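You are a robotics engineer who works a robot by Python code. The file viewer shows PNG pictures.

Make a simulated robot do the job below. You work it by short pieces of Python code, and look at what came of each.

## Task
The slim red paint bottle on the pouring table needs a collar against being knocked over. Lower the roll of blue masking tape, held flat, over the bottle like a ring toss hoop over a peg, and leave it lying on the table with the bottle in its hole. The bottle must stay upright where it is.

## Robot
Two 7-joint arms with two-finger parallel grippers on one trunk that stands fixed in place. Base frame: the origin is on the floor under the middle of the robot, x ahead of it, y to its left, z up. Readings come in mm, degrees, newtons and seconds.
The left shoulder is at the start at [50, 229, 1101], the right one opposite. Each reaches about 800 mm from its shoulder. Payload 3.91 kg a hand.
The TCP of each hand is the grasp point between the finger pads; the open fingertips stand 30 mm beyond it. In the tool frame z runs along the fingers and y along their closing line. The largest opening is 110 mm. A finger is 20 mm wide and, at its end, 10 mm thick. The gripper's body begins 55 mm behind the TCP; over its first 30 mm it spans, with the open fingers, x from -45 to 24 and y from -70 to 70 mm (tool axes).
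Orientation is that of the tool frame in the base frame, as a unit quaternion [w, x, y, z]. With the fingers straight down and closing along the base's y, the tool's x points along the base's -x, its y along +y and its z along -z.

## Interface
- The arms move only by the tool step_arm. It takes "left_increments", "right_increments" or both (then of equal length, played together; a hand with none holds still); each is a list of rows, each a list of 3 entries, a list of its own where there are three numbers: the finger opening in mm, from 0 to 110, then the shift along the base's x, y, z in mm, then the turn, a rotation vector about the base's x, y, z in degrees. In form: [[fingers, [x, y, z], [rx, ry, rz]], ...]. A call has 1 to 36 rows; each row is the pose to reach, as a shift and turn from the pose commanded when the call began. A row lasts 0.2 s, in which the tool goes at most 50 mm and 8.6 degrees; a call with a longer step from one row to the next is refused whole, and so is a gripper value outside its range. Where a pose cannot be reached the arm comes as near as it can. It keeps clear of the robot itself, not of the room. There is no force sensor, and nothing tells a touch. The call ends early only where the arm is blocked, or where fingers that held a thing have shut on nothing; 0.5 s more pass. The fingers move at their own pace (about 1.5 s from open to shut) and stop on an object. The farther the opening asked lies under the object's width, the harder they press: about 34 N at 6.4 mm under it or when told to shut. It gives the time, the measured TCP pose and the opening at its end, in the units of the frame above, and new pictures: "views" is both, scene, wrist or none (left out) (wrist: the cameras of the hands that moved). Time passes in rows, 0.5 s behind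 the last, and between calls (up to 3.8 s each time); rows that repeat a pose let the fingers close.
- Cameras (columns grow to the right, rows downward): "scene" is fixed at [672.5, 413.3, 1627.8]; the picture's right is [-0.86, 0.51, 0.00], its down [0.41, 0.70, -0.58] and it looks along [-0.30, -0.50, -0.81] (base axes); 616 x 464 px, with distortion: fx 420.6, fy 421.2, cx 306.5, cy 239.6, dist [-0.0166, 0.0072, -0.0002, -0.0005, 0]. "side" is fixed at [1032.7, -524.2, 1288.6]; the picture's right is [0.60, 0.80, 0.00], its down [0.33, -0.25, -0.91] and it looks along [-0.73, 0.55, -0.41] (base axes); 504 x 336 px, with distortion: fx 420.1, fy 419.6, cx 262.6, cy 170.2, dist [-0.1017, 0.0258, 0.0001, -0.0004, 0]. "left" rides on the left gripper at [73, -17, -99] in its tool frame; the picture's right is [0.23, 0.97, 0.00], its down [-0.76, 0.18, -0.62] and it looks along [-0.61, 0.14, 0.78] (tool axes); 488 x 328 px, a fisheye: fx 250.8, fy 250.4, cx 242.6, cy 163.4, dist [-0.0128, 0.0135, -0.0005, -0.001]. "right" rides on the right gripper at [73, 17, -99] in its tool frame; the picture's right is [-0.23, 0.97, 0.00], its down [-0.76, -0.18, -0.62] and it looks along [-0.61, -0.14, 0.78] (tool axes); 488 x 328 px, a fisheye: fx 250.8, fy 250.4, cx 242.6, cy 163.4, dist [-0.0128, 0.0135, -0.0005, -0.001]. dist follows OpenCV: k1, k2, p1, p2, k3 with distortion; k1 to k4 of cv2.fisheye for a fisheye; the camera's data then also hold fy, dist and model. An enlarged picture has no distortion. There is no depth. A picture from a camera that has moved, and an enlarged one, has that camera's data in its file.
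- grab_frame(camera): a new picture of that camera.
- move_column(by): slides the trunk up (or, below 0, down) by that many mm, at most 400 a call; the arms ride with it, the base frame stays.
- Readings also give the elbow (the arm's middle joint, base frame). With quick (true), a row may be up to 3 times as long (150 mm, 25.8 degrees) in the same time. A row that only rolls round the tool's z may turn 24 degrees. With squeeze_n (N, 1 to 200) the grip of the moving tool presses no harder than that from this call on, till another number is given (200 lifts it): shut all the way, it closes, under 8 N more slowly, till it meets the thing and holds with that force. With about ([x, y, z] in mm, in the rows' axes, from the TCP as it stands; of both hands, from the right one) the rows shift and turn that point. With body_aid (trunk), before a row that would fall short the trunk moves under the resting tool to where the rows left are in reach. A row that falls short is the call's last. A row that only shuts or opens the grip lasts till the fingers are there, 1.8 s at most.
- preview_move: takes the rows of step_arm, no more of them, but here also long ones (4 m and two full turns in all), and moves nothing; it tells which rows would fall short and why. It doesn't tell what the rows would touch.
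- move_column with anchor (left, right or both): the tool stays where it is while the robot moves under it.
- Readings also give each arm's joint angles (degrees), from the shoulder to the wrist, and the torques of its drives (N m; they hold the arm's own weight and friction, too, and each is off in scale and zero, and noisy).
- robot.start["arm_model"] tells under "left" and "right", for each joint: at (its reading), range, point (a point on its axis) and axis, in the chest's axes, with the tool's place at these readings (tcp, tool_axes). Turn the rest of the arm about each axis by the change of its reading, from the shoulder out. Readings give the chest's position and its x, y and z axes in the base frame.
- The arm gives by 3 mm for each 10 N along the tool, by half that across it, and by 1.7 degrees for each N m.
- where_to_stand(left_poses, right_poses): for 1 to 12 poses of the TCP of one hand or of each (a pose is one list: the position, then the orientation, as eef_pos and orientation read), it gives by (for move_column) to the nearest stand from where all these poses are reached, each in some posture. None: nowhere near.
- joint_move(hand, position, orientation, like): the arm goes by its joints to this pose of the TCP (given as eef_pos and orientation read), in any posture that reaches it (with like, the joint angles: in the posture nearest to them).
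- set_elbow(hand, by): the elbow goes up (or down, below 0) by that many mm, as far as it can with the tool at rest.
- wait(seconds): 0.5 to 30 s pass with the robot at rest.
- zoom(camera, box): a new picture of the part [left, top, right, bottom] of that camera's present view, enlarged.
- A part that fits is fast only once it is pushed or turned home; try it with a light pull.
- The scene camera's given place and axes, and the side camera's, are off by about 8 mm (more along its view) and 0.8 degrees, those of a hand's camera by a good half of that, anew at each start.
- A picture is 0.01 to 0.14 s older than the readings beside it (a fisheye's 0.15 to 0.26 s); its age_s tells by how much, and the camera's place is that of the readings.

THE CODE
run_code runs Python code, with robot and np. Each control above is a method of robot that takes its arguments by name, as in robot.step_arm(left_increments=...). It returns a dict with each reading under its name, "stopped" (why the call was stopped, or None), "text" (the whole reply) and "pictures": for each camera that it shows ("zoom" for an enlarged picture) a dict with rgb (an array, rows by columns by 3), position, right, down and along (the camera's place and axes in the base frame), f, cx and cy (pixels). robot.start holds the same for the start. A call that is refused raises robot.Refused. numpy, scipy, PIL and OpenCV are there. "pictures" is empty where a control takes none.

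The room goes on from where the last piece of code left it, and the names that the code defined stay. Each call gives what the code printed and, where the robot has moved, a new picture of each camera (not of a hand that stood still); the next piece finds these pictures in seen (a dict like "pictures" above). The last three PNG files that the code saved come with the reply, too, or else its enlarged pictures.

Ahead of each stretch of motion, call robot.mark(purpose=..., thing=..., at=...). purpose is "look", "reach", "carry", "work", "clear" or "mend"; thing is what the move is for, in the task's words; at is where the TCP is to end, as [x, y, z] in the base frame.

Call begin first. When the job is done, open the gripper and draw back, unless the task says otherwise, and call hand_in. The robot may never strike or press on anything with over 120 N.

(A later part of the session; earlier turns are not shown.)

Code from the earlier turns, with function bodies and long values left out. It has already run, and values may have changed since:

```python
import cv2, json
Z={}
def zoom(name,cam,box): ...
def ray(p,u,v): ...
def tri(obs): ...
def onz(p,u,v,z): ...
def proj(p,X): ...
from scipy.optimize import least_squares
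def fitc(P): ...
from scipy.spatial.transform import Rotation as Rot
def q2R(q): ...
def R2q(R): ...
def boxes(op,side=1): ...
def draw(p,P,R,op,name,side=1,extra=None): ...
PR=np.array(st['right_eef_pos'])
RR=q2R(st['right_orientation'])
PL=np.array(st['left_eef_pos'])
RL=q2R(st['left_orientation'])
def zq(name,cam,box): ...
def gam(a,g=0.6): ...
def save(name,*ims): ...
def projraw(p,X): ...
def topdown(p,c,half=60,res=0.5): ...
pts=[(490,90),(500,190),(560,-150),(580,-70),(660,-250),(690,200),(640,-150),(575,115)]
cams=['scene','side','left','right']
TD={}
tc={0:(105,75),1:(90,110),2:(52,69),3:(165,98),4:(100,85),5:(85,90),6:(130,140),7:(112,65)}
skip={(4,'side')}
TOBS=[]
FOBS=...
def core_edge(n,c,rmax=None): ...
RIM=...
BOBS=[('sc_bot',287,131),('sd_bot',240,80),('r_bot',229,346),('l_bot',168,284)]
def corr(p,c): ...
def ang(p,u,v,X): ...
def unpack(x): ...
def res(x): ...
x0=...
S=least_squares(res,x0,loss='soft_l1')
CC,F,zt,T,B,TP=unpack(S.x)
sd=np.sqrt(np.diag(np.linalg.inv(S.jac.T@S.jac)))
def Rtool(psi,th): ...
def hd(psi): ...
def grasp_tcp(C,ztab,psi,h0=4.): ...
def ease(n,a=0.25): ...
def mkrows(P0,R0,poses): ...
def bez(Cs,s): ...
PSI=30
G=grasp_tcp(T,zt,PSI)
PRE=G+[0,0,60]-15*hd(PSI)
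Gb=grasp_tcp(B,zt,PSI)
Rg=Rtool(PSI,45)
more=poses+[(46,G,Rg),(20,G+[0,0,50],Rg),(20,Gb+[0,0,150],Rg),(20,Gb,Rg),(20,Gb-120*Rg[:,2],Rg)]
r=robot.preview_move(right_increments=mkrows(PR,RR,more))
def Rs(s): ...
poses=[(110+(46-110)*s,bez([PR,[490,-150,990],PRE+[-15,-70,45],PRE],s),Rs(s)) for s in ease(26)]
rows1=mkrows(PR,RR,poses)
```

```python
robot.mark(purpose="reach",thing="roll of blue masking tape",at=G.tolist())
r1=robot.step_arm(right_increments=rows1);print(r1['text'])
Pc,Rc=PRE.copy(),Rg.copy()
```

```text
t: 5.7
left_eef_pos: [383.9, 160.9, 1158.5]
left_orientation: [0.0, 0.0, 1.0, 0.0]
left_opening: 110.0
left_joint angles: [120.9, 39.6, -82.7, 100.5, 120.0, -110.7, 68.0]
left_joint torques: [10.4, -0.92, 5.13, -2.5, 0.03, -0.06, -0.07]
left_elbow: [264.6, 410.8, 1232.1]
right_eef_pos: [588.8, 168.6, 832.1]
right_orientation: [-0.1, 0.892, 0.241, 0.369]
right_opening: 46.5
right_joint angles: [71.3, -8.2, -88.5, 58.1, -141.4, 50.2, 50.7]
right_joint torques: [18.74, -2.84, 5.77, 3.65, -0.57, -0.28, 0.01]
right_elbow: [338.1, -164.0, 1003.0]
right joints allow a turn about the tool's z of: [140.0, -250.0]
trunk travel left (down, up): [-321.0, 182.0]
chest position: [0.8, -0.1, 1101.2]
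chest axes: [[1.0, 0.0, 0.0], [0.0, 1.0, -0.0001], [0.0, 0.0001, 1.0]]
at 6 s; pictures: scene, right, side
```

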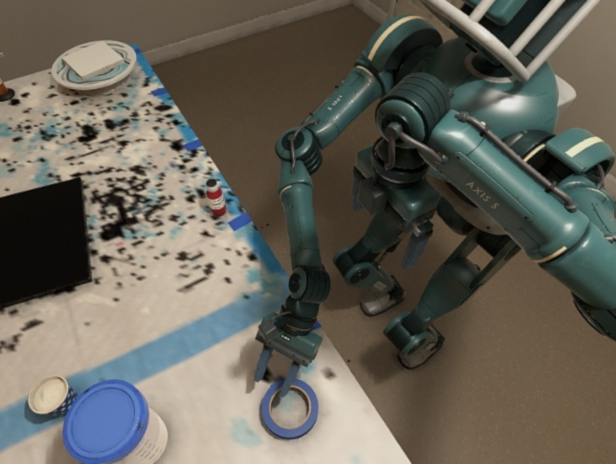

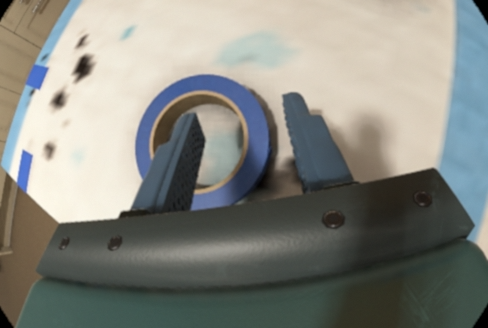

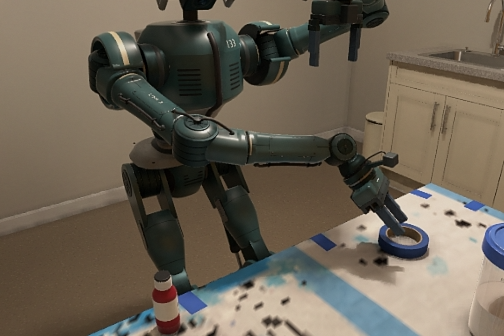

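```python
P1=np.array(r1['right_eef_pos']);R1=q2R(r1['right_orientation'])
print(np.degrees(Rot.from_matrix(R1@Rg.T).as_rotvec()))
zq('r_p1','right',[125,55,325,225]);zq('sd_p1','side',[350,180,450,265]);zq('sc_p1','scene',[230,335,345,445]);zq('l_p1','left',[186,80,286,170])
def circ(c,rad,n=[0,0,1]):
    n=np.array(n,float);n/=np.linalg.norm(n);a=np.cross(n,[0,1,0]);a/=np.linalg.norm(a);b=np.cross(n,a)
    t=np.radians(np.arange(0,360,6))[:,None];return np.array(c)+rad*(np.cos(t)*a+np.sin(t)*b)
def dots(n,sets,g=0.7):
    q=corr(Z[n],CC[Z[n]['cam']]);im=gam(q['rgb'],g).copy()
    for X in sets:
        for u,v in proj(q,X): cv2.circle(im,(int(round(u)),int(round(v))),1,(255,255,0),-1)
    return im
def tips(P,R,op): return np.array([[sx*F[0],sy*(op/2+F[1]),F[2]] for sy in(-1,1) for sx in(1,-1)])@R.T+P
sets=[circ(T[:3],T[3]),circ(T[:3],55.7),circ([T[0],T[1],zt],55.7),tips(P1,R1,46.5)]
save('o1',dots('r_p1',sets),dots('l_p1',sets));save('o2',dots('sd_p1',sets));save('o3',dots('sc_p1',sets))
for n in ('r_p1','l_p1','sd_p1','sc_p1'): print(n,proj(corr(Z[n],CC[Z[n]['cam']]),sets[-1]).round(0).tolist())
```

```text
[0.   0.05 0.25]
r_p1 [[195.0, 197.0], [219.0, 260.0], [387.0, 157.0], [396.0, 226.0]]
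l_p1 [[251.0, 343.0], [243.0, 302.0], [152.0, 368.0], [144.0, 328.0]]
sd_p1 [[279.0, 153.0], [251.0, 169.0], [271.0, 195.0], [241.0, 211.0]]
sc_p1 [[271.0, 252.0], [288.0, 233.0], [180.0, 199.0], [199.0, 182.0]]
at 6 s; pictures: o1.png, o2.png, o3.png
```

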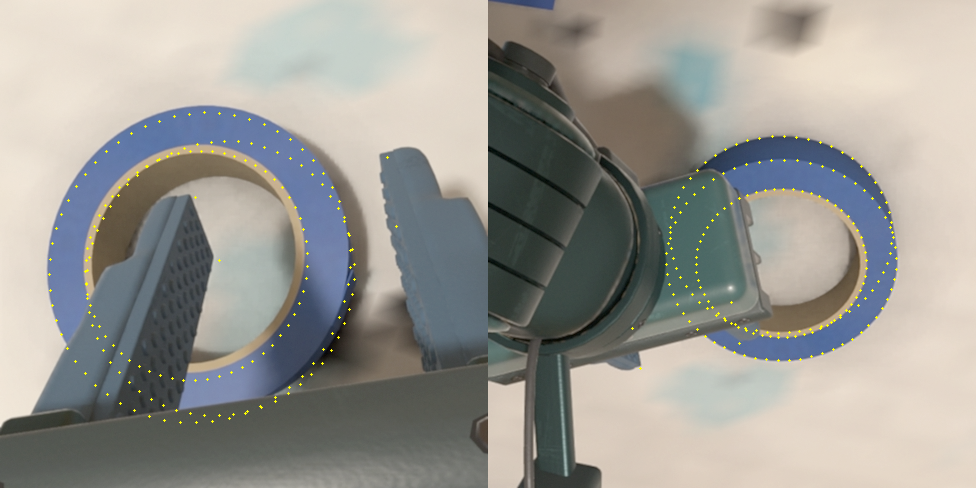

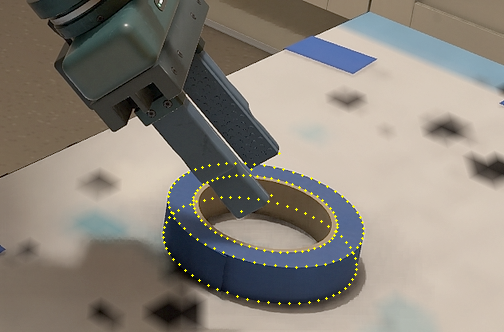

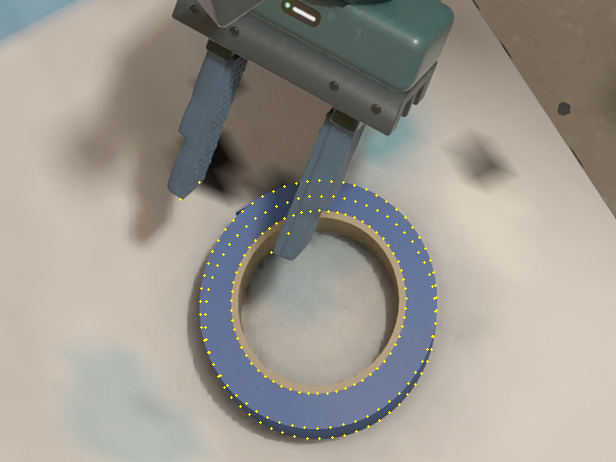

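```python
from scipy.ndimage import map_coordinates as mc
def edge_on_circle(n,c,rad,angs,w=5,nrm=[0,0,1],inner=True):
    # blue/non-blue edge near a predicted circle
    q=corr(Z[n],CC[Z[n]['cam']]);im=cv2.GaussianBlur(q['rgb'].astype(np.float32),(0,0),0.7);b=im[...,2]-im[...,0];out=[]
    nrm=np.array(nrm,float);e1=np.cross([0,1,0],nrm);e1/=np.linalg.norm(e1);e2=np.cross(nrm,e1)
    for a in np.radians(angs):
        r=np.arange(rad-w,rad+w,0.05);uv=proj(q,np.array(c)+r[:,None]*(np.cos(a)*e1+np.sin(a)*e2))
        s=mc(b,[uv[:,1],uv[:,0]],order=1);g=np.gradient(s)*(1 if inner else -1);k=g.argmax()
        if s.max()>25 and s.min()<-12 and 5<k<len(r)-5: out.append(uv[k])
    return np.array(out)
E=edge_on_circle('r_p1',T[:3],T[3],np.arange(0,360,6))
q=corr(Z['r_p1'],CC['right']);Pp=np.array([onz(q,u,v,T[2]) for u,v in E])
for _ in range(3):
    c,d=fitc(Pp);e=np.linalg.norm(Pp[:,:2]-c,axis=1)-d/2;k=abs(e)<max(0.5,1.5*e.std());E=E[k];Pp=Pp[k]
print(len(E),c,d)
RIM['r_p1']=E
zq('sd_p1f','side',[385,200,425,245]);zq('sc_p1f','scene',[250,360,305,410])
im=gam(Z['r_p1']['rgb']).copy()
for u,v in E: cv2.circle(im,(int(round(u)),int(round(v))),1,(255,0,0),-1)
save('o1',im);save('o2',dots('sd_p1f',sets[-1:]));save('o3',dots('sc_p1f',sets[-1:]))
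for n in ('sd_p1f','sc_p1f'): print(n,proj(corr(Z[n],CC[Z[n]['cam']]),sets[-1]).round(0).tolist())
for P,R,p in [(PR,RR,Z['r_f1']),(P1,R1,Z['r_p1'])]: print(R.T@(p['position']-P),R.T@p['along']*100)
```

```text
48 [589.8 222. ] 82.3
sd_p1f [[271.0, 145.0], [218.0, 174.0], [256.0, 225.0], [200.0, 255.0]]
sc_p1f [[318.0, 325.0], [356.0, 283.0], [119.0, 209.0], [160.0, 170.0]]
[ 72.64  18.25 -98.46] [-60.78 -14.28  78.12]
[ 73.06  16.25 -97.62] [-60.61 -14.02  78.3 ]
at 6 s; pictures: o1.png, o2.png, o3.png
```

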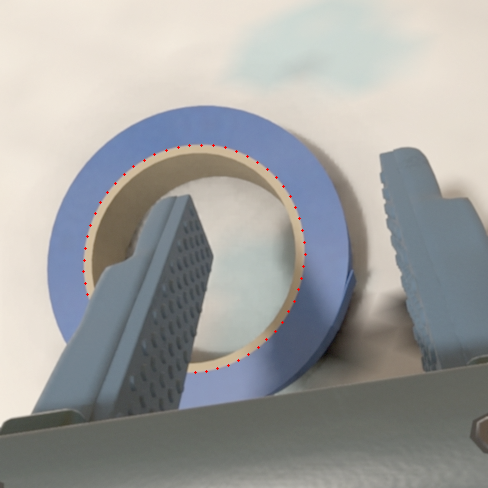

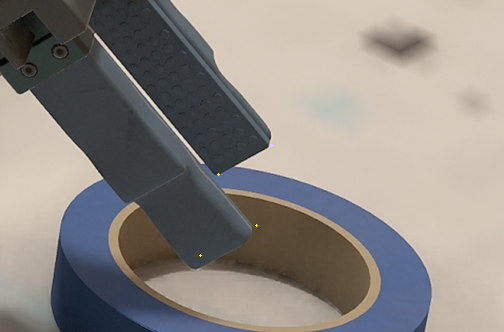

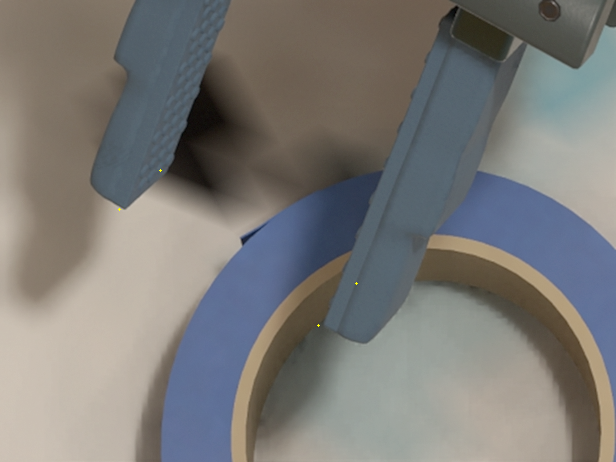

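```python
G=grasp_tcp([589,221],740,PSI);D=G-P1;print(G,D)
poses=[(46,Pc+bez([[0,0,0],[D[0],D[1],D[2]*0.4],D],s),Rg) for s in ease(7,0.4)]
poses+=[(0,Pc+D,Rg)]
r2=robot.step_arm(right_increments=mkrows(Pc,Rc,poses),squeeze_n=22);print(r2['text'])
Pc=Pc+D
```

```text
[602.01 176.67 772.3 ] [ 13.21   8.07 -59.8 ]
max step 14.799996135936263 0.0
t: 8.8
left_eef_pos: [383.6, 160.7, 1158.7]
left_orientation: [0.0, 0.0, 1.0, 0.0]
left_opening: 110.0
left_joint angles: [120.9, 39.6, -82.7, 100.5, 120.0, -110.7, 68.0]
left_joint torques: [10.23, -0.66, 5.17, -2.47, 0.05, -0.1, -0.05]
left_elbow: [264.6, 410.8, 1232.1]
right_eef_pos: [601.0, 177.0, 774.0]
right_orientation: [-0.101, 0.892, 0.237, 0.37]
right_opening: 0.1
right_joint angles: [66.0, -14.8, -90.2, 41.8, -142.2, 40.1, 47.0]
right_joint torques: [16.0, -3.88, 3.52, 3.29, -0.15, -0.16, -0.03]
right_elbow: [318.4, -132.8, 983.7]
right joints allow a turn about the tool's z of: [140.0, -240.0]
trunk travel left (down, up): [-321.0, 182.0]
chest position: [0.6, -0.2, 1101.2]
chest axes: [[1.0, 0.0, 0.0003], [0.0, 1.0, 0.0002], [-0.0003, -0.0002, 1.0]]
at 9 s; pictures: scene, right, side
```

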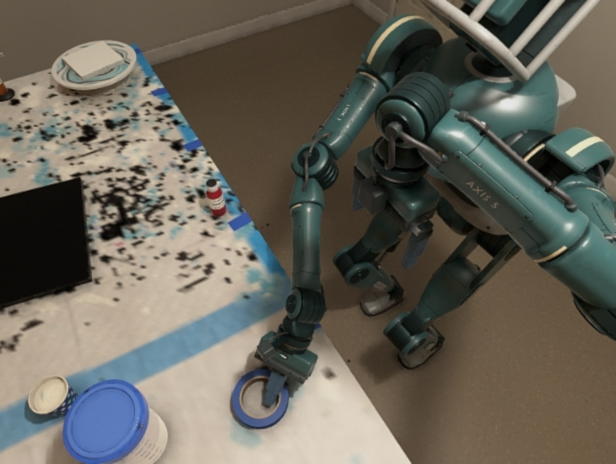

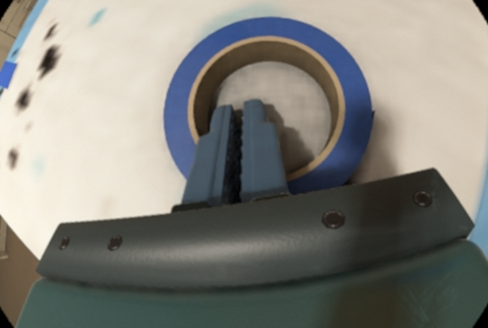

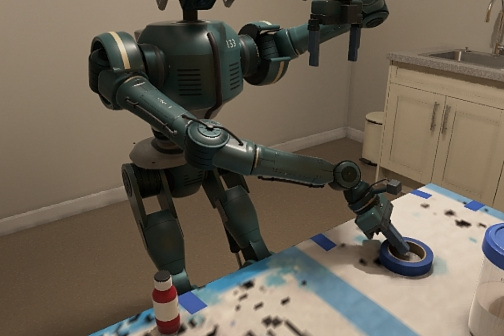

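```python
P2=np.array(r2['right_eef_pos']);R2=q2R(r2['right_orientation'])
zq('r_p2','right',[150,0,390,230]);zq('sd_p2','side',[355,210,450,285]);zq('sc_p2','scene',[215,345,315,440]);zq('l_p2','left',[170,85,270,175])
save('o1',gam(Z['r_p2']['rgb']),gam(Z['l_p2']['rgb']));save('o2',gam(Z['sd_p2']['rgb']));save('o3',gam(Z['sc_p2']['rgb']))
print(r2['stopped'])
```

```text
None
at 9 s; pictures: o1.png, o2.png, o3.png
```

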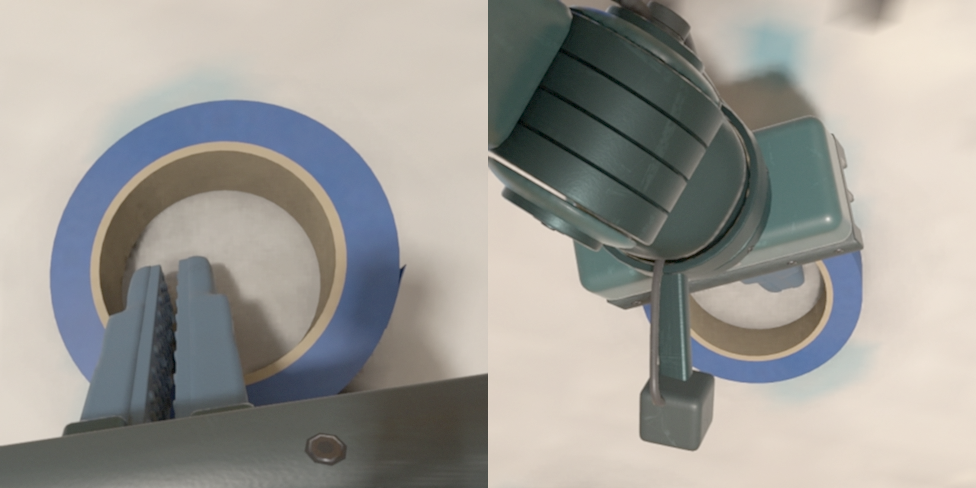

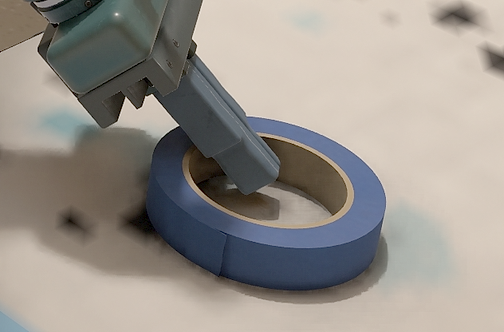

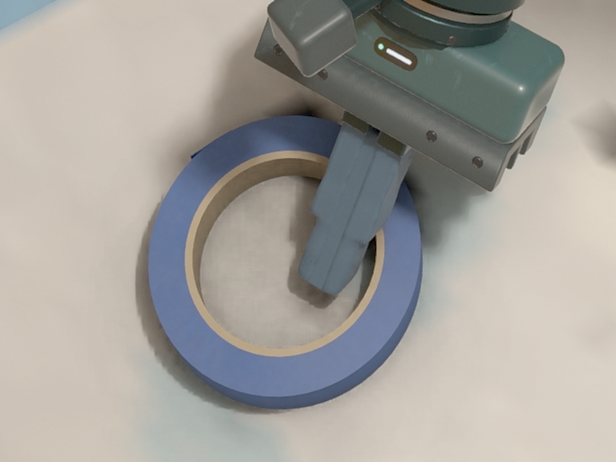

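```python
def ring_fit(n,c0,z,w=6):
    q=corr(Z[n],CC[Z[n]['cam']]);c=np.array(c0[:2])
    for ww in (w,3):
        E=edge_on_circle(n,np.r_[c,z],41.2,np.arange(0,360,5),w=ww)
        Pp=np.array([onz(q,u,v,z) for u,v in E])
        for _ in range(5):
            c,d=fitc(Pp);e=np.linalg.norm(Pp[:,:2]-c,axis=1)-d/2;k=abs(e)<max(0.4,1.5*e.std());E=E[k];Pp=Pp[k]
    return c,d,E
for n,uv in [('r_p2',(218,265)),('sd_p2',(268,179)),('sc_p2',(285,254))]:
    c0=onz(corr(Z[n],CC[Z[n]['cam']]),*uv,T[2]);c,d,E=ring_fit(n,c0,T[2]);print(n,c,d,len(E),'t,r from TCP',(c-P2[:2])@hd(PSI)[:2],(c-P2[:2])@Rg[:2,1])
zq('sd_p2f','side',[385,232,425,265])
s2=[tips(P2,R2,0)]
save('o1',dots('r_p2',s2));save('o2',dots('sd_p2f',s2))
print(tips(P2,R2,0))
```

```text
r_p2 [627.9 177. ] 82.5 54 t,r from TCP 23.296083361801383 13.449999999999985
sd_p2 [629.8 172.6] 82.2 45 t,r from TCP 22.741531628991794 18.210511776651508
sc_p2 [629.8 173.3] 82.1 58 t,r from TCP 23.091531628991802 17.604293994002386
[[624.84 191.84 759.76]
 [612.94 185.08 746.01]
 [625.76 190.23 759.75]
 [613.86 183.47 746.  ]]
at 9 s; pictures: o1.png, o2.png
```

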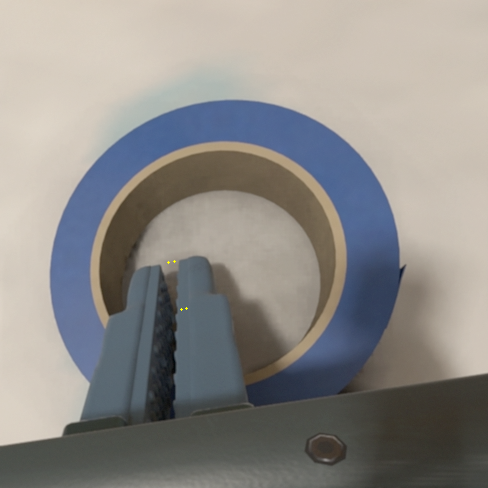

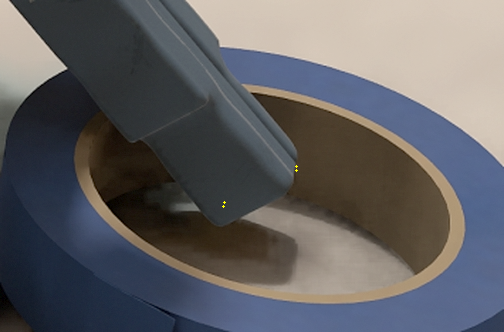

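```python
C2=np.array([630.,173.5]);G2=grasp_tcp(C2,740,PSI)
off=Pc-G   # commanded frame minus measured frame
H2=G2+off+[0,0,38];print(G2,off)
ss=ease(10,0.35)
pts_=[bez([Pc,Pc+[0,0,50],Pc+[5,-5,48],H2+[0,0,6],H2],s) for s in ss]
poses=[(0 if P[2]-Pc[2]<22 else 46,P,Rg) for P in pts_]
rows=mkrows(Pc,Rc,poses)
for r_ in rows: print(r_[0],np.round(r_[1],1))
pv=robot.preview_move(right_increments=mkrows(Pc,Rc,poses+[(46,G2+off,Rg)]));print(pv['text'])
if pv['text'].startswith('every row'):
    robot.mark(purpose="mend",thing="roll of blue masking tape",at=G2.tolist())
    r3=robot.step_arm(right_increments=rows);print(r3['text']);Pc=H2
```

```text
[643.01 129.17 772.3 ] [-1.   -0.32 -0.41]
max step 15.776938069113088 0.0
0.0 [ 0.  -0.   2.1]
0.0 [ 0.2 -0.2 12.9]
46.0 [ 1.8 -1.9 28.5]
46.0 [ 6.6 -7.4 39.4]
46.0 [ 14.7 -16.7  43.9]
46.0 [ 24.9 -28.6  44.1]
46.0 [ 34.7 -40.1  42.1]
46.0 [ 40.  -46.3  39.7]
46.0 [ 41.  -47.5  38.3]
46.0 [ 41.  -47.5  38. ]
max step 38.0 0.0
every row is in reach
t: 10.9
left_eef_pos: [384.0, 160.9, 1158.6]
left_orientation: [0.0, 0.0, 1.0, 0.0]
left_opening: 110.0
left_joint angles: [120.9, 39.6, -82.7, 100.4, 120.0, -110.7, 68.0]
left_joint torques: [10.61, -1.36, 5.13, -2.34, 0.02, -0.1, -0.09]
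left_elbow: [264.6, 410.8, 1232.1]
right_eef_pos: [641.7, 128.9, 809.5]
right_orientation: [-0.101, 0.893, 0.238, 0.37]
right_opening: 45.8
right_joint angles: [70.2, -8.2, -86.6, 44.5, -133.8, 40.7, 37.3]
right_joint torques: [19.55, -3.47, 4.88, 3.49, -0.35, -0.58, 0.02]
right_elbow: [336.4, -163.8, 998.5]
right joints allow a turn about the tool's z of: [150.0, -220.0]
trunk travel left (down, up): [-321.0, 182.0]
chest position: [0.8, -0.1, 1101.2]
chest axes: [[1.0, 0.0, 0.0], [0.0, 1.0, 0.0], [0.0, 0.0, 1.0]]
at 11 s; pictures: scene, right, side
```

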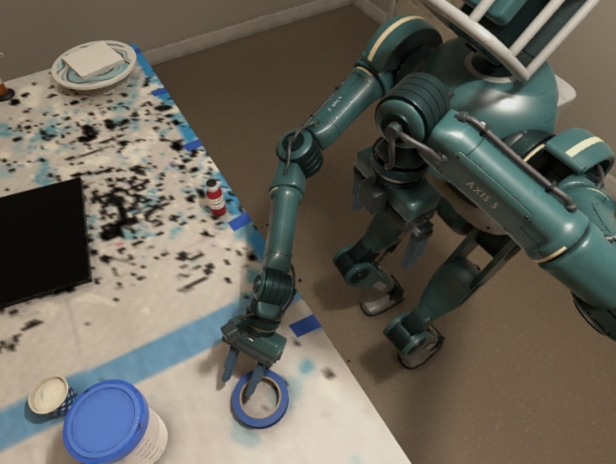

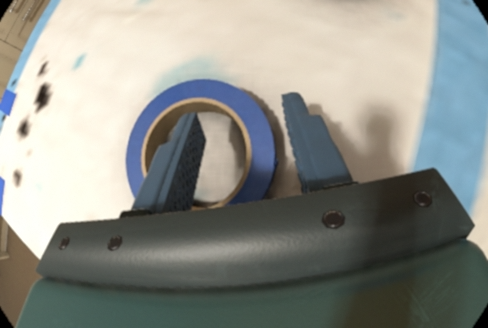

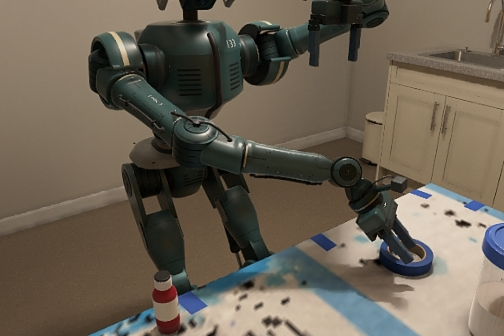

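```python
def meas_ring(tag,c0,r):
    P=np.array(r['right_eef_pos']);out=[]
    for cam,box in [('right',[60,30,330,235]),('side',[355,210,450,285]),('scene',[205,345,315,440])]:
        n=cam+tag;zq(n,cam,box);c,d,E=ring_fit(n,c0,T[2]);out.append(c)
        print(n,c,d,len(E),'t,r from TCP',round((c-P[:2])@hd(PSI)[:2],1),round((c-P[:2])@Rg[:2,1],1))
    return np.mean(out,0)
C3=meas_ring('3',C2,r3)
```

```text
right3 [632.6 171.4] 81.4 48 t,r from TCP 13.4 -41.4
side3 [629.6 172.7] 82.4 30 t,r from TCP 11.4 -44.0
scene3 [629.7 173.2] 82.2 65 t,r from TCP 11.8 -44.4
at 11 s; pictures: 077_zoom.png, 078_zoom.png, 079_zoom.png
```

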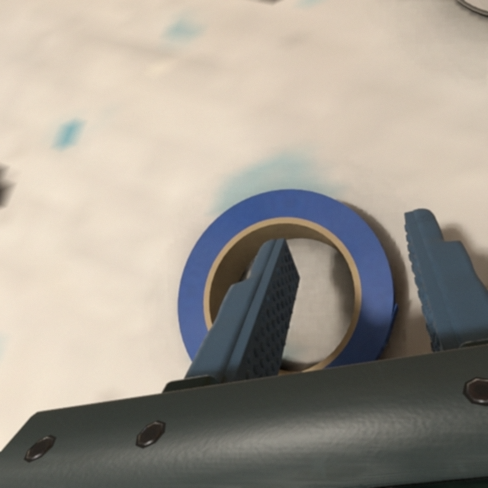

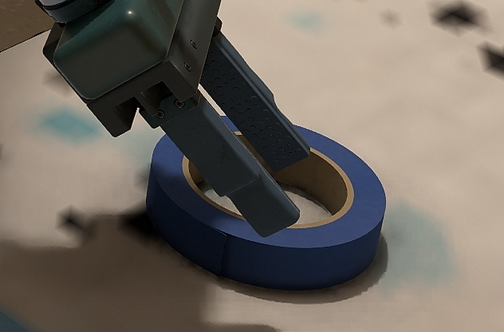

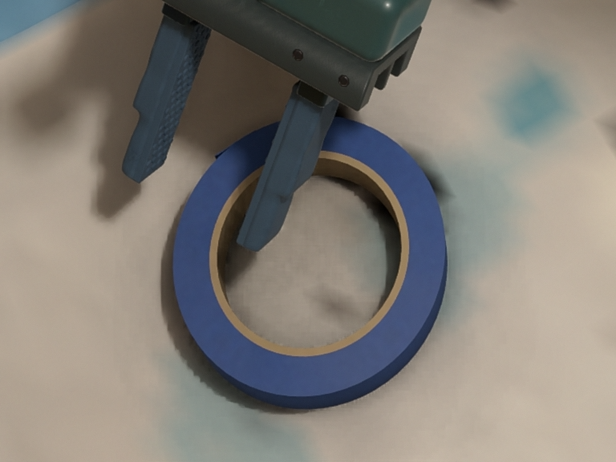

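```python
D=np.array([0.8,0.2,-37.5])
poses=[(46,Pc+D*s,Rg) for s in (0.15,0.5,0.85,1)]
r4=robot.step_arm(right_increments=mkrows(Pc,Rc,poses));print(r4['text']);Pc=Pc+D
C4=meas_ring('4',C2,r4)
```

```text
max step 13.128172949805315 0.0
t: 12.2
left_eef_pos: [383.9, 160.8, 1158.6]
left_orientation: [0.0, 0.0, 1.0, 0.0]
left_opening: 110.0
left_joint angles: [120.9, 39.6, -82.7, 100.5, 120.0, -110.7, 68.0]
left_joint torques: [10.42, -0.83, 5.18, -2.52, 0.0, -0.12, -0.1]
left_elbow: [264.6, 410.8, 1232.1]
right_eef_pos: [643.0, 129.7, 771.8]
right_orientation: [-0.102, 0.892, 0.24, 0.37]
right_opening: 45.8
right_joint angles: [66.9, -11.4, -87.5, 36.8, -133.9, 35.4, 34.9]
right_joint torques: [19.61, -3.61, 3.94, 2.97, -0.29, -0.5, -0.01]
right_elbow: [323.1, -146.4, 982.5]
right joints allow a turn about the tool's z of: [150.0, -220.0]
trunk travel left (down, up): [-321.0, 182.0]
chest position: [0.8, -0.1, 1101.2]
chest axes: [[1.0, 0.0, 0.0], [0.0, 1.0, 0.0], [0.0, 0.0, 1.0]]
right4 [631.2 174. ] 82.7 52 t,r from TCP 11.9 -44.3
side4 [629.4 172.6] 82.8 35 t,r from TCP 9.7 -44.0
scene4 [629.7 173.2] 82.2 63 t,r from TCP 10.2 -44.3
at 12 s; pictures: scene, right, side, 081_zoom.png, 082_zoom.png, 083_zoom.png
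```

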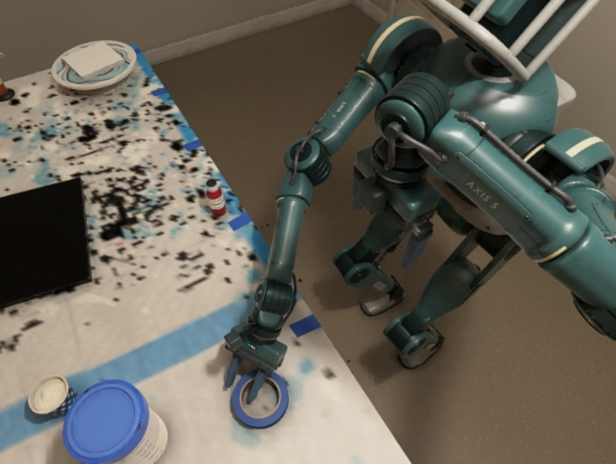

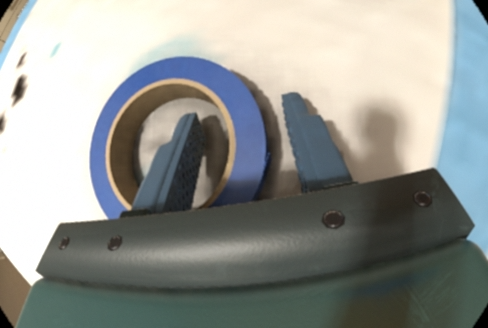

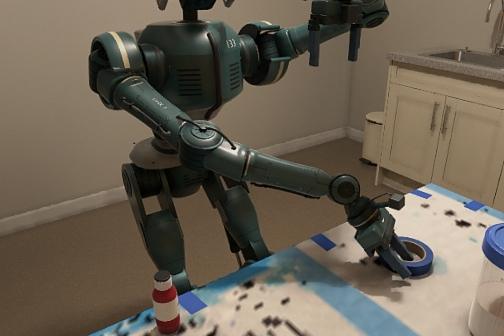

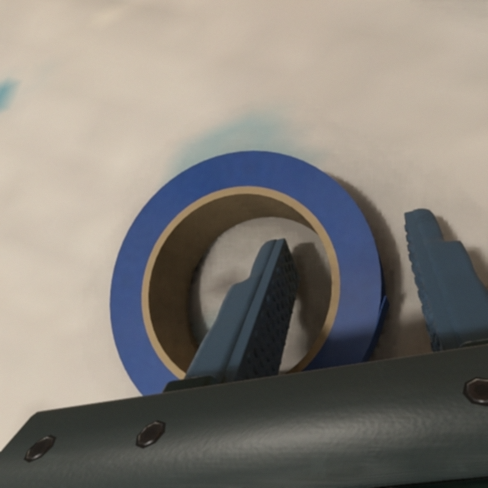

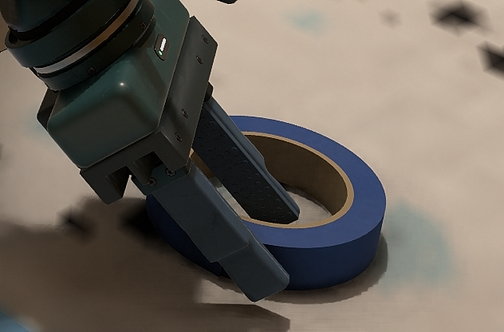

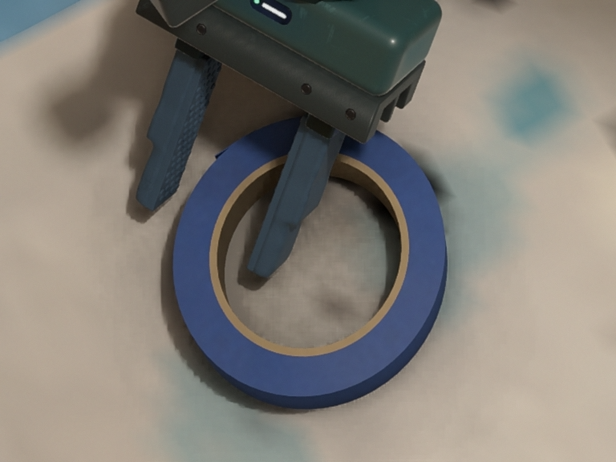

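```python
r5=robot.step_arm(right_increments=[[15,[0,0,0],[0,0,0]]]);print(r5['text'])
C5=meas_ring('5',C2,r5)
```

```text
t: 13.6
left_eef_pos: [383.9, 160.9, 1158.6]
left_orientation: [0.0, 0.0, 1.0, 0.0]
left_opening: 110.0
left_joint angles: [120.9, 39.6, -82.7, 100.5, 120.0, -110.7, 68.0]
left_joint torques: [10.46, -1.0, 5.04, -2.39, 0.02, -0.09, -0.11]
left_elbow: [264.6, 410.8, 1232.1]
right_eef_pos: [643.1, 129.7, 771.7]
right_orientation: [-0.101, 0.892, 0.238, 0.37]
right_opening: 19.7
right_joint angles: [66.9, -11.4, -87.5, 36.7, -134.0, 35.4, 34.9]
right_joint torques: [19.88, -3.49, 3.81, 3.69, -0.24, -0.52, -0.02]
right_elbow: [323.1, -146.4, 982.5]
right joints allow a turn about the tool's z of: [150.0, -220.0]
trunk travel left (down, up): [-321.0, 182.0]
chest position: [0.8, -0.1, 1101.2]
chest axes: [[1.0, 0.0, 0.0], [0.0, 1.0, 0.0], [0.0, 0.0, 1.0]]
right5 [632.  174.8] 83.2 51 t,r from TCP 12.9 -44.6
side5 [630.3 173.3] 82.3 38 t,r from TCP 10.7 -44.2
scene5 [630.2 173.8] 82.2 59 t,r from TCP 10.9 -44.6
at 14 s; pictures: scene, right, side, 086_zoom.png, 087_zoom.png, 088_zoom.png
```

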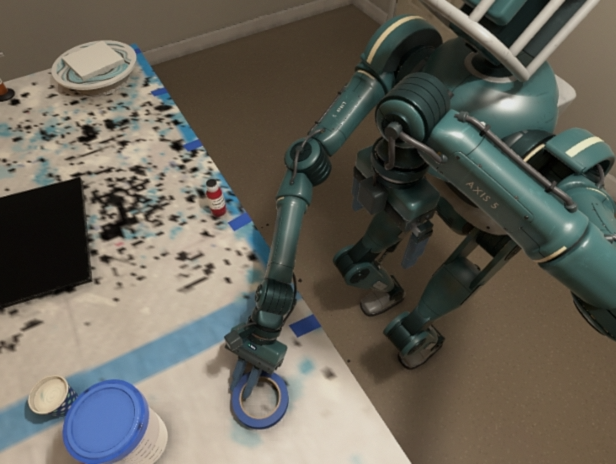

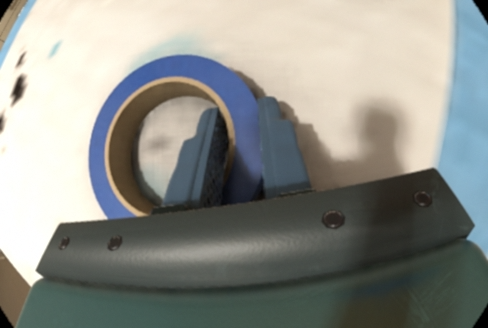

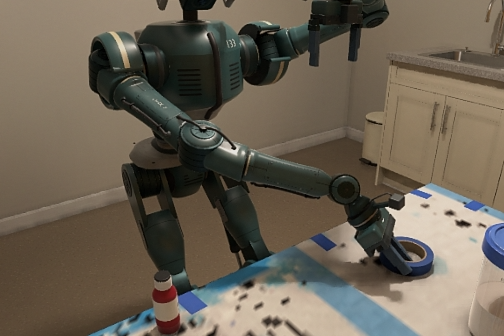

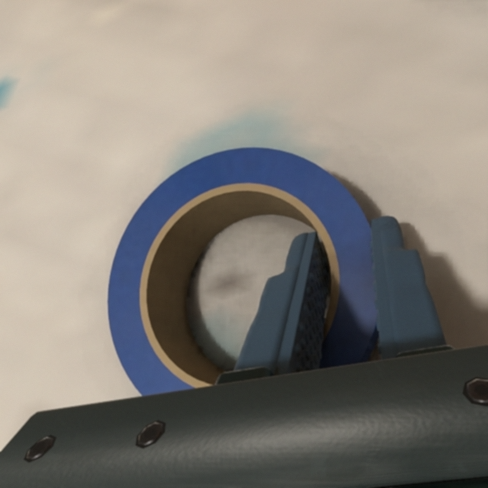

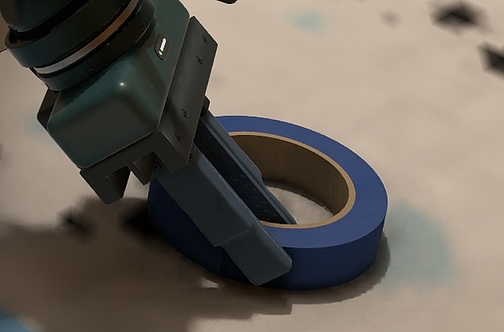

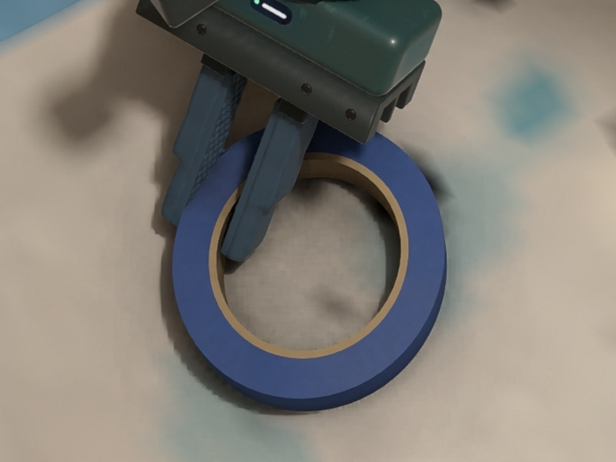

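```python
P5=np.array(r5['right_eef_pos']);off=Pc-P5;print(off)
PLACE=np.r_[B[:2],P5[2]]-15.5*hd(PSI)+53*Rg[:,1]
HOV=PLACE+[0,0,146]+off
poses=[(15,bez([Pc,Pc+[0,0,150],Pc+[-30,-120,190],HOV+[15,70,35],HOV],s),Rg) for s in ease(23,0.3)]
rows=mkrows(Pc,Rc,poses)
pv=robot.preview_move(right_increments=mkrows(Pc,Rc,poses+[(15,PLACE+off,Rg)]));print(pv['text'],PLACE)
if pv['text'].startswith('every row'):
    robot.mark(purpose="carry",thing="roll of blue masking tape",at=PLACE.tolist())
    r6=robot.step_arm(right_increments=rows);print(r6['text']);Pc=HOV
```

```text
[-0.29 -0.66  0.69]
max step 48.43582647303587 0.0
max step 146.0 0.0
every row is in reach [ 514.4  -379.58  771.7 ]
t: 18.5
left_eef_pos: [384.0, 160.8, 1158.6]
left_orientation: [0.0, 0.0, 1.0, 0.0]
left_opening: 110.0
left_joint angles: [120.8, 39.6, -82.7, 100.6, 119.9, -110.7, 68.1]
left_joint torques: [10.38, -1.16, 5.09, -2.61, 0.05, -0.09, -0.07]
left_elbow: [264.6, 410.8, 1232.1]
right_eef_pos: [515.3, -379.8, 918.8]
right_orientation: [-0.101, 0.892, 0.239, 0.37]
right_opening: 19.6
right_joint angles: [71.3, 81.8, -78.1, 102.3, -83.2, 39.8, -15.1]
right_joint torques: [10.07, 1.33, 8.57, 1.18, 0.32, -0.88, -0.04]
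right_elbow: [111.9, -533.0, 1087.8]
right joints allow a turn about the tool's z of: [180.0, -150.0]
trunk travel left (down, up): [-321.0, 182.0]
chest position: [-0.4, -0.8, 1102.4]
chest axes: [[1.0, 0.0, -0.0001], [0.0, 1.0, 0.0001], [0.0001, -0.0001, 1.0]]
at 18 s; pictures: scene, right, side
```

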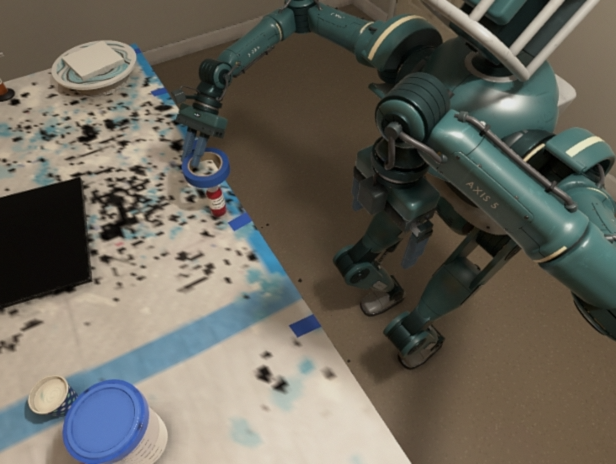

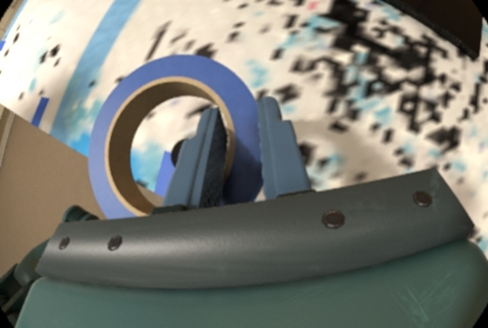

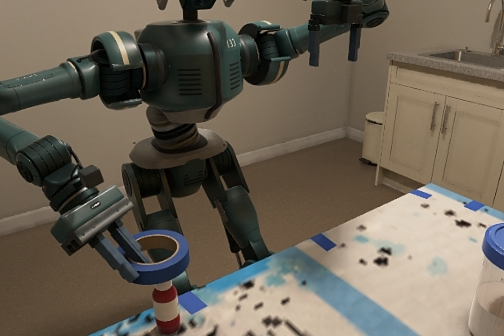

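```python
def ring3d(names,c0):
    c=np.array(c0,float);nrm=np.array([0,0,1.])
    for w in (6,3):
        Es={n:edge_on_circle(n,c,41.2,np.arange(0,360,5),w=w,nrm=nrm) for n in names}
        def f(x):
            nn=np.r_[x[3:5],1];nn/=np.linalg.norm(nn);r=[]
            for n,E in Es.items():
                q=corr(Z[n],CC[Z[n]['cam']])
                for u,v in E:
                    o,d=ray(q,u,v);X=o+d*((x[:3]-o)@nn)/(d@nn);r.append(np.linalg.norm(X-x[:3])-41.15)
            return r
        s=least_squares(f,np.r_[c,nrm[:2]],loss='cauchy',f_scale=0.4);c=s.x[:3];nrm=np.r_[s.x[3:5],1];nrm/=np.linalg.norm(nrm)
    print('ring',c,'tilt',np.degrees(nrm[:2]),{n:len(E) for n,E in Es.items()},np.median(abs(s.fun)))
    return c,nrm
P6=np.array(r6['right_eef_pos']);R6=q2R(r6['right_orientation'])
zq('sd6','side',[95,215,225,336]);zq('sc6','scene',[165,135,255,225]);zq('r6','right',[85,50,310,230])
c6,n6=ring3d(['sd6','sc6'],np.r_[630.3,173.6,T[2]]+P6-P5)
print('pred',np.r_[630.3,173.6,T[2]]+P6-P5)
print('bottle from ring t,r',(B-c6)@hd(PSI),(B-c6)@Rg[:,1])
sets=[circ(c6,41.15,n6),circ(B,13.5),circ([B[0],B[1],740],21),circ([B[0],B[1],818],21),tips(P6,R6,19.6)]
save('o1',cv2.resize(dots('sd6',sets),None,fx=2,fy=2));save('o2',dots('sc6',sets));save('o3',dots('r6',sets))
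```

```text
ring [ 501.68 -336.31  910.72] tilt [0.06 0.14] {'sd6': 53, 'sc6': 62} 0.16994820979676462
pred [ 502.5  -335.9   911.87]
bottle from ring t,r 4.884292839950062 -9.165567844552807
at 18 s; pictures: o1.png, o2.png, o3.png
```

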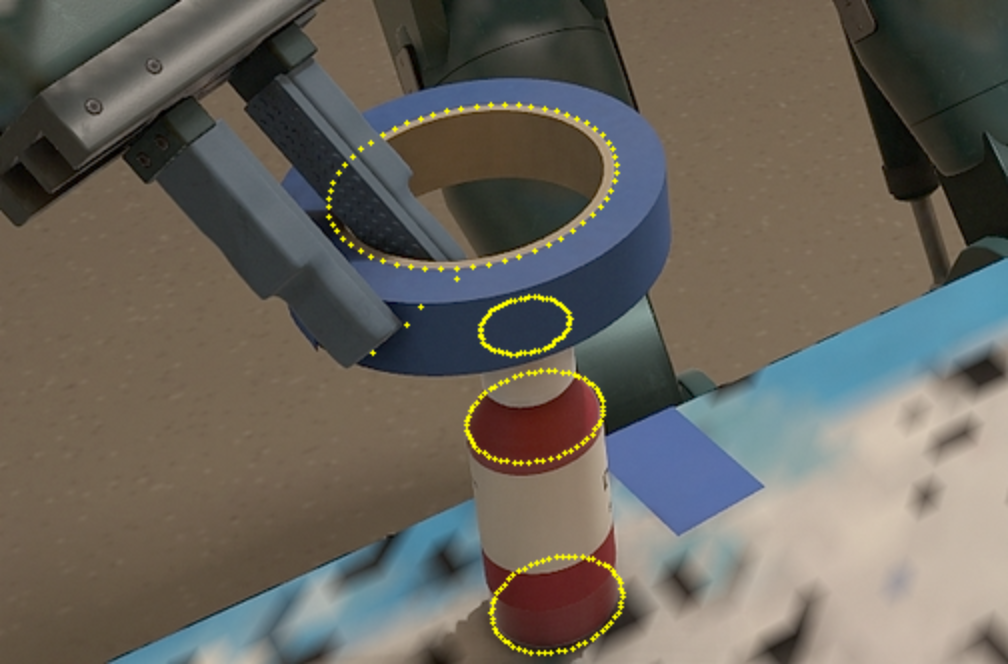

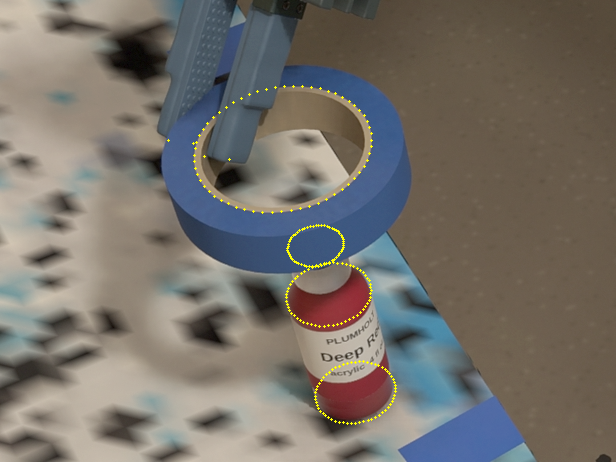

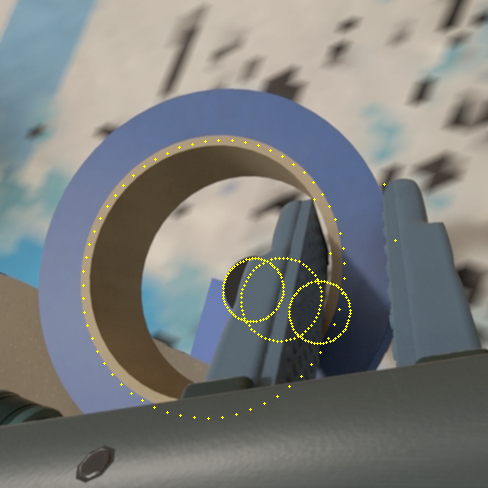

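```python
D=np.array([0,0.7,-146.3])
poses=[(15,Pc+np.array([0,D[1]*min(1,5*s),D[2]*s]),Rg) for s in ease(16,0.3)[:-1]]
poses[-1]=(15,Pc+D,Rg)
r7=robot.step_arm(right_increments=mkrows(Pc,Rc,poses));print(r7['text']);Pc=Pc+D
P7=np.array(r7['right_eef_pos']);R7=q2R(r7['right_orientation'])
zq('sd7','side',[95,245,230,336]);zq('sc7','scene',[170,155,260,245]);zq('r7','right',[40,50,310,240])
c7,n7=ring3d(['sd7','sc7'],c6+D)
sets=[circ(B,13.5),circ([B[0],B[1],818],21)]
save('o1',cv2.resize(dots('sd7',sets),None,fx=2,fy=2));save('o2',dots('sc7',sets));save('o3',dots('r7',sets))
```

```text
max step 13.0625 0.0
t: 21.7
left_eef_pos: [383.8, 161.0, 1158.6]
left_orientation: [0.0, 0.0, 1.0, 0.0]
left_opening: 110.0
left_joint angles: [120.9, 39.6, -82.7, 100.5, 120.0, -110.7, 68.0]
left_joint torques: [10.15, -0.62, 5.16, -2.31, -0.05, -0.04, -0.08]
left_elbow: [264.6, 410.8, 1232.1]
right_eef_pos: [515.4, -378.2, 773.0]
right_orientation: [-0.101, 0.892, 0.239, 0.37]
right_opening: 19.3
right_joint angles: [58.9, 73.4, -87.7, 91.3, -78.7, 19.5, -27.3]
right_joint torques: [10.84, 1.88, 6.3, 1.57, 0.11, -0.39, 0.04]
right_elbow: [142.8, -518.6, 1045.0]
right joints allow a turn about the tool's z of: [270.0, -150.0]
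trunk travel left (down, up): [-321.0, 182.0]
chest position: [-0.1, 0.4, 1102.0]
chest axes: [[1.0, 0.0, 0.0001], [0.0, 1.0, -0.0002], [-0.0001, 0.0002, 1.0]]
ring [ 501.86 -335.4   764.58] tilt [0.04 0.29] {'sd7': 40, 'sc7': 55} 0.18844825296817191
at 22 s; pictures: scene, right, side, o1.png, o2.png, o3.png
```

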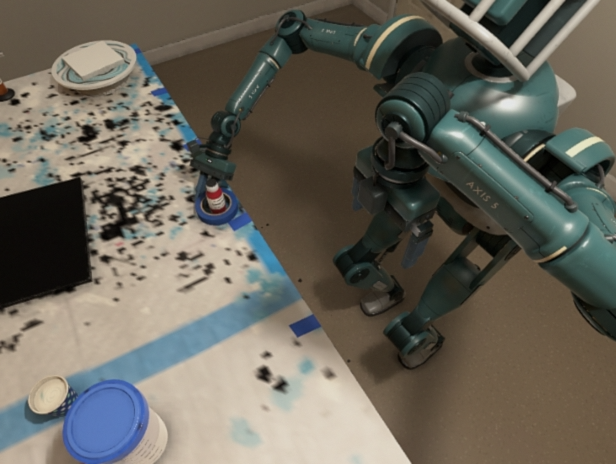

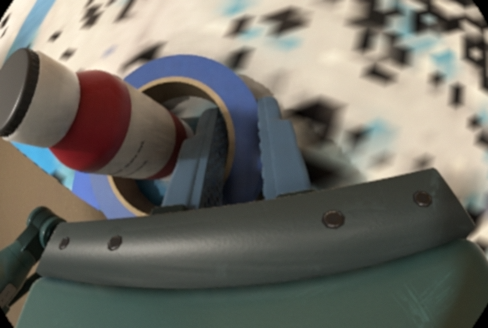

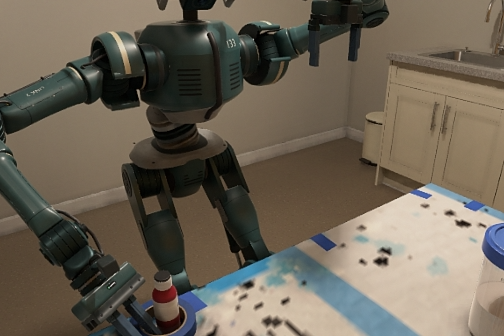

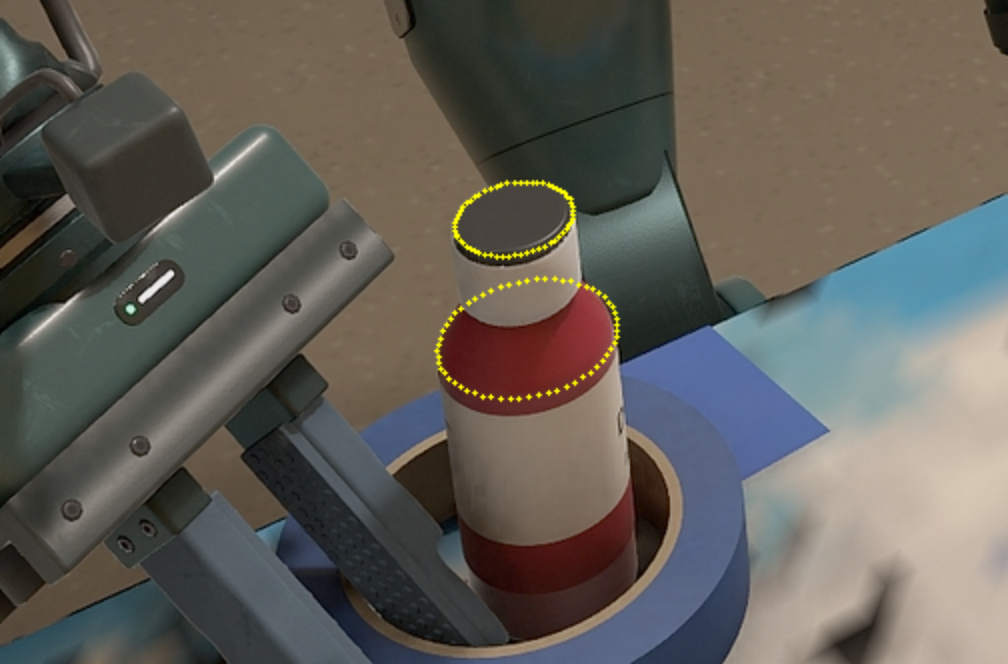

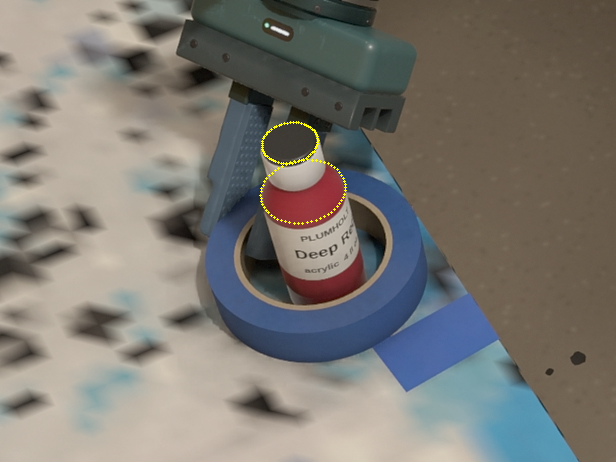

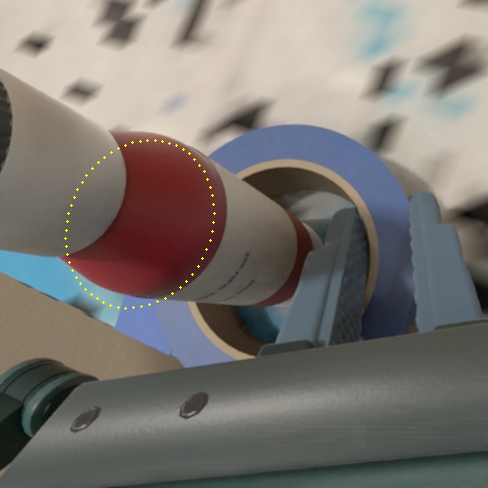

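```python
h=hd(PSI);yt=Rg[:,1];U=np.array([0,0,1.])
END=Pc+170*U-55*h+45*yt
poses=[(26.5,Pc,Rg)]
for s in ease(12,0.35)[:-1]:
    P=bez([Pc,Pc+70*U-32*h,Pc+115*U-48*h+10*yt,END],s)
    poses.append((26.5 if P[2]-Pc[2]<115 else 70,P,Rg))
rows=mkrows(Pc,Rc,poses)
for o,P,_ in poses: print(o,np.round([(P-Pc)@h,(P-Pc)@yt,(P-Pc)[2]],1))
pv=robot.preview_move(right_increments=rows);print(pv['text'])
if pv['text'].startswith('every row'):
    robot.mark(purpose="clear",thing="roll of blue masking tape",at=END.tolist())
    r8=robot.step_arm(right_increments=rows);print(r8['text'])
    zq('sd8','side',[95,245,230,336]);zq('sc8','scene',[170,155,260,245])
    c8,n8=ring3d(['sd8','sc8'],c7)
    save('o1',dots('sd8',sets));save('o2',dots('sc8',sets))
```

```text
max step 24.126760166613558 0.0
26.5 [0. 0. 0.]
26.5 [-0.6  0.   1.4]
26.5 [-4.2  0.1  9.2]
26.5 [-11.4   0.5  25.4]
26.5 [-20.7   2.   47.3]
26.5 [-29.4   4.9  69.6]
26.5 [-36.9   9.4  90.7]
26.5 [-43.1  15.6 111.1]
70 [-48.2  23.7 131.1]
70 [-51.9  32.9 149.6]
70 [-54.   40.5 162.8]
70 [-54.9  44.3 169. ]
every row is in reach
t: 25.0
left_eef_pos: [384.0, 160.9, 1158.5]
left_orientation: [0.0, 0.0, 1.0, 0.0]
left_opening: 110.0
left_joint angles: [120.8, 39.6, -82.7, 100.5, 120.0, -110.7, 68.0]
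left_joint torques: [10.42, -0.93, 5.11, -2.46, 0.02, -0.11, -0.09]
left_elbow: [264.6, 410.8, 1232.1]
right_eef_pos: [490.3, -444.2, 941.6]
right_orientation: [-0.101, 0.892, 0.239, 0.37]
right_opening: 69.8
right_joint angles: [70.1, 89.1, -74.4, 98.1, -69.6, 44.7, -30.6]
right_joint torques: [7.72, 1.78, 8.01, 0.85, 0.38, -0.54, -0.06]
right_elbow: [75.7, -540.4, 1099.1]
right joints allow a turn about the tool's z of: [200.0, -140.0]
trunk travel left (down, up): [-321.0, 182.0]
chest position: [0.0, 0.3, 1101.9]
chest axes: [[1.0, 0.0, -0.0001], [0.0, 1.0, 0.0], [0.0001, 0.0, 1.0]]
ring [ 501.84 -335.35  764.52] tilt [0.09 0.23] {'sd8': 60, 'sc8': 59} 0.18592180917155332
at 25 s; pictures: scene, right, side, o1.png, o2.png
```

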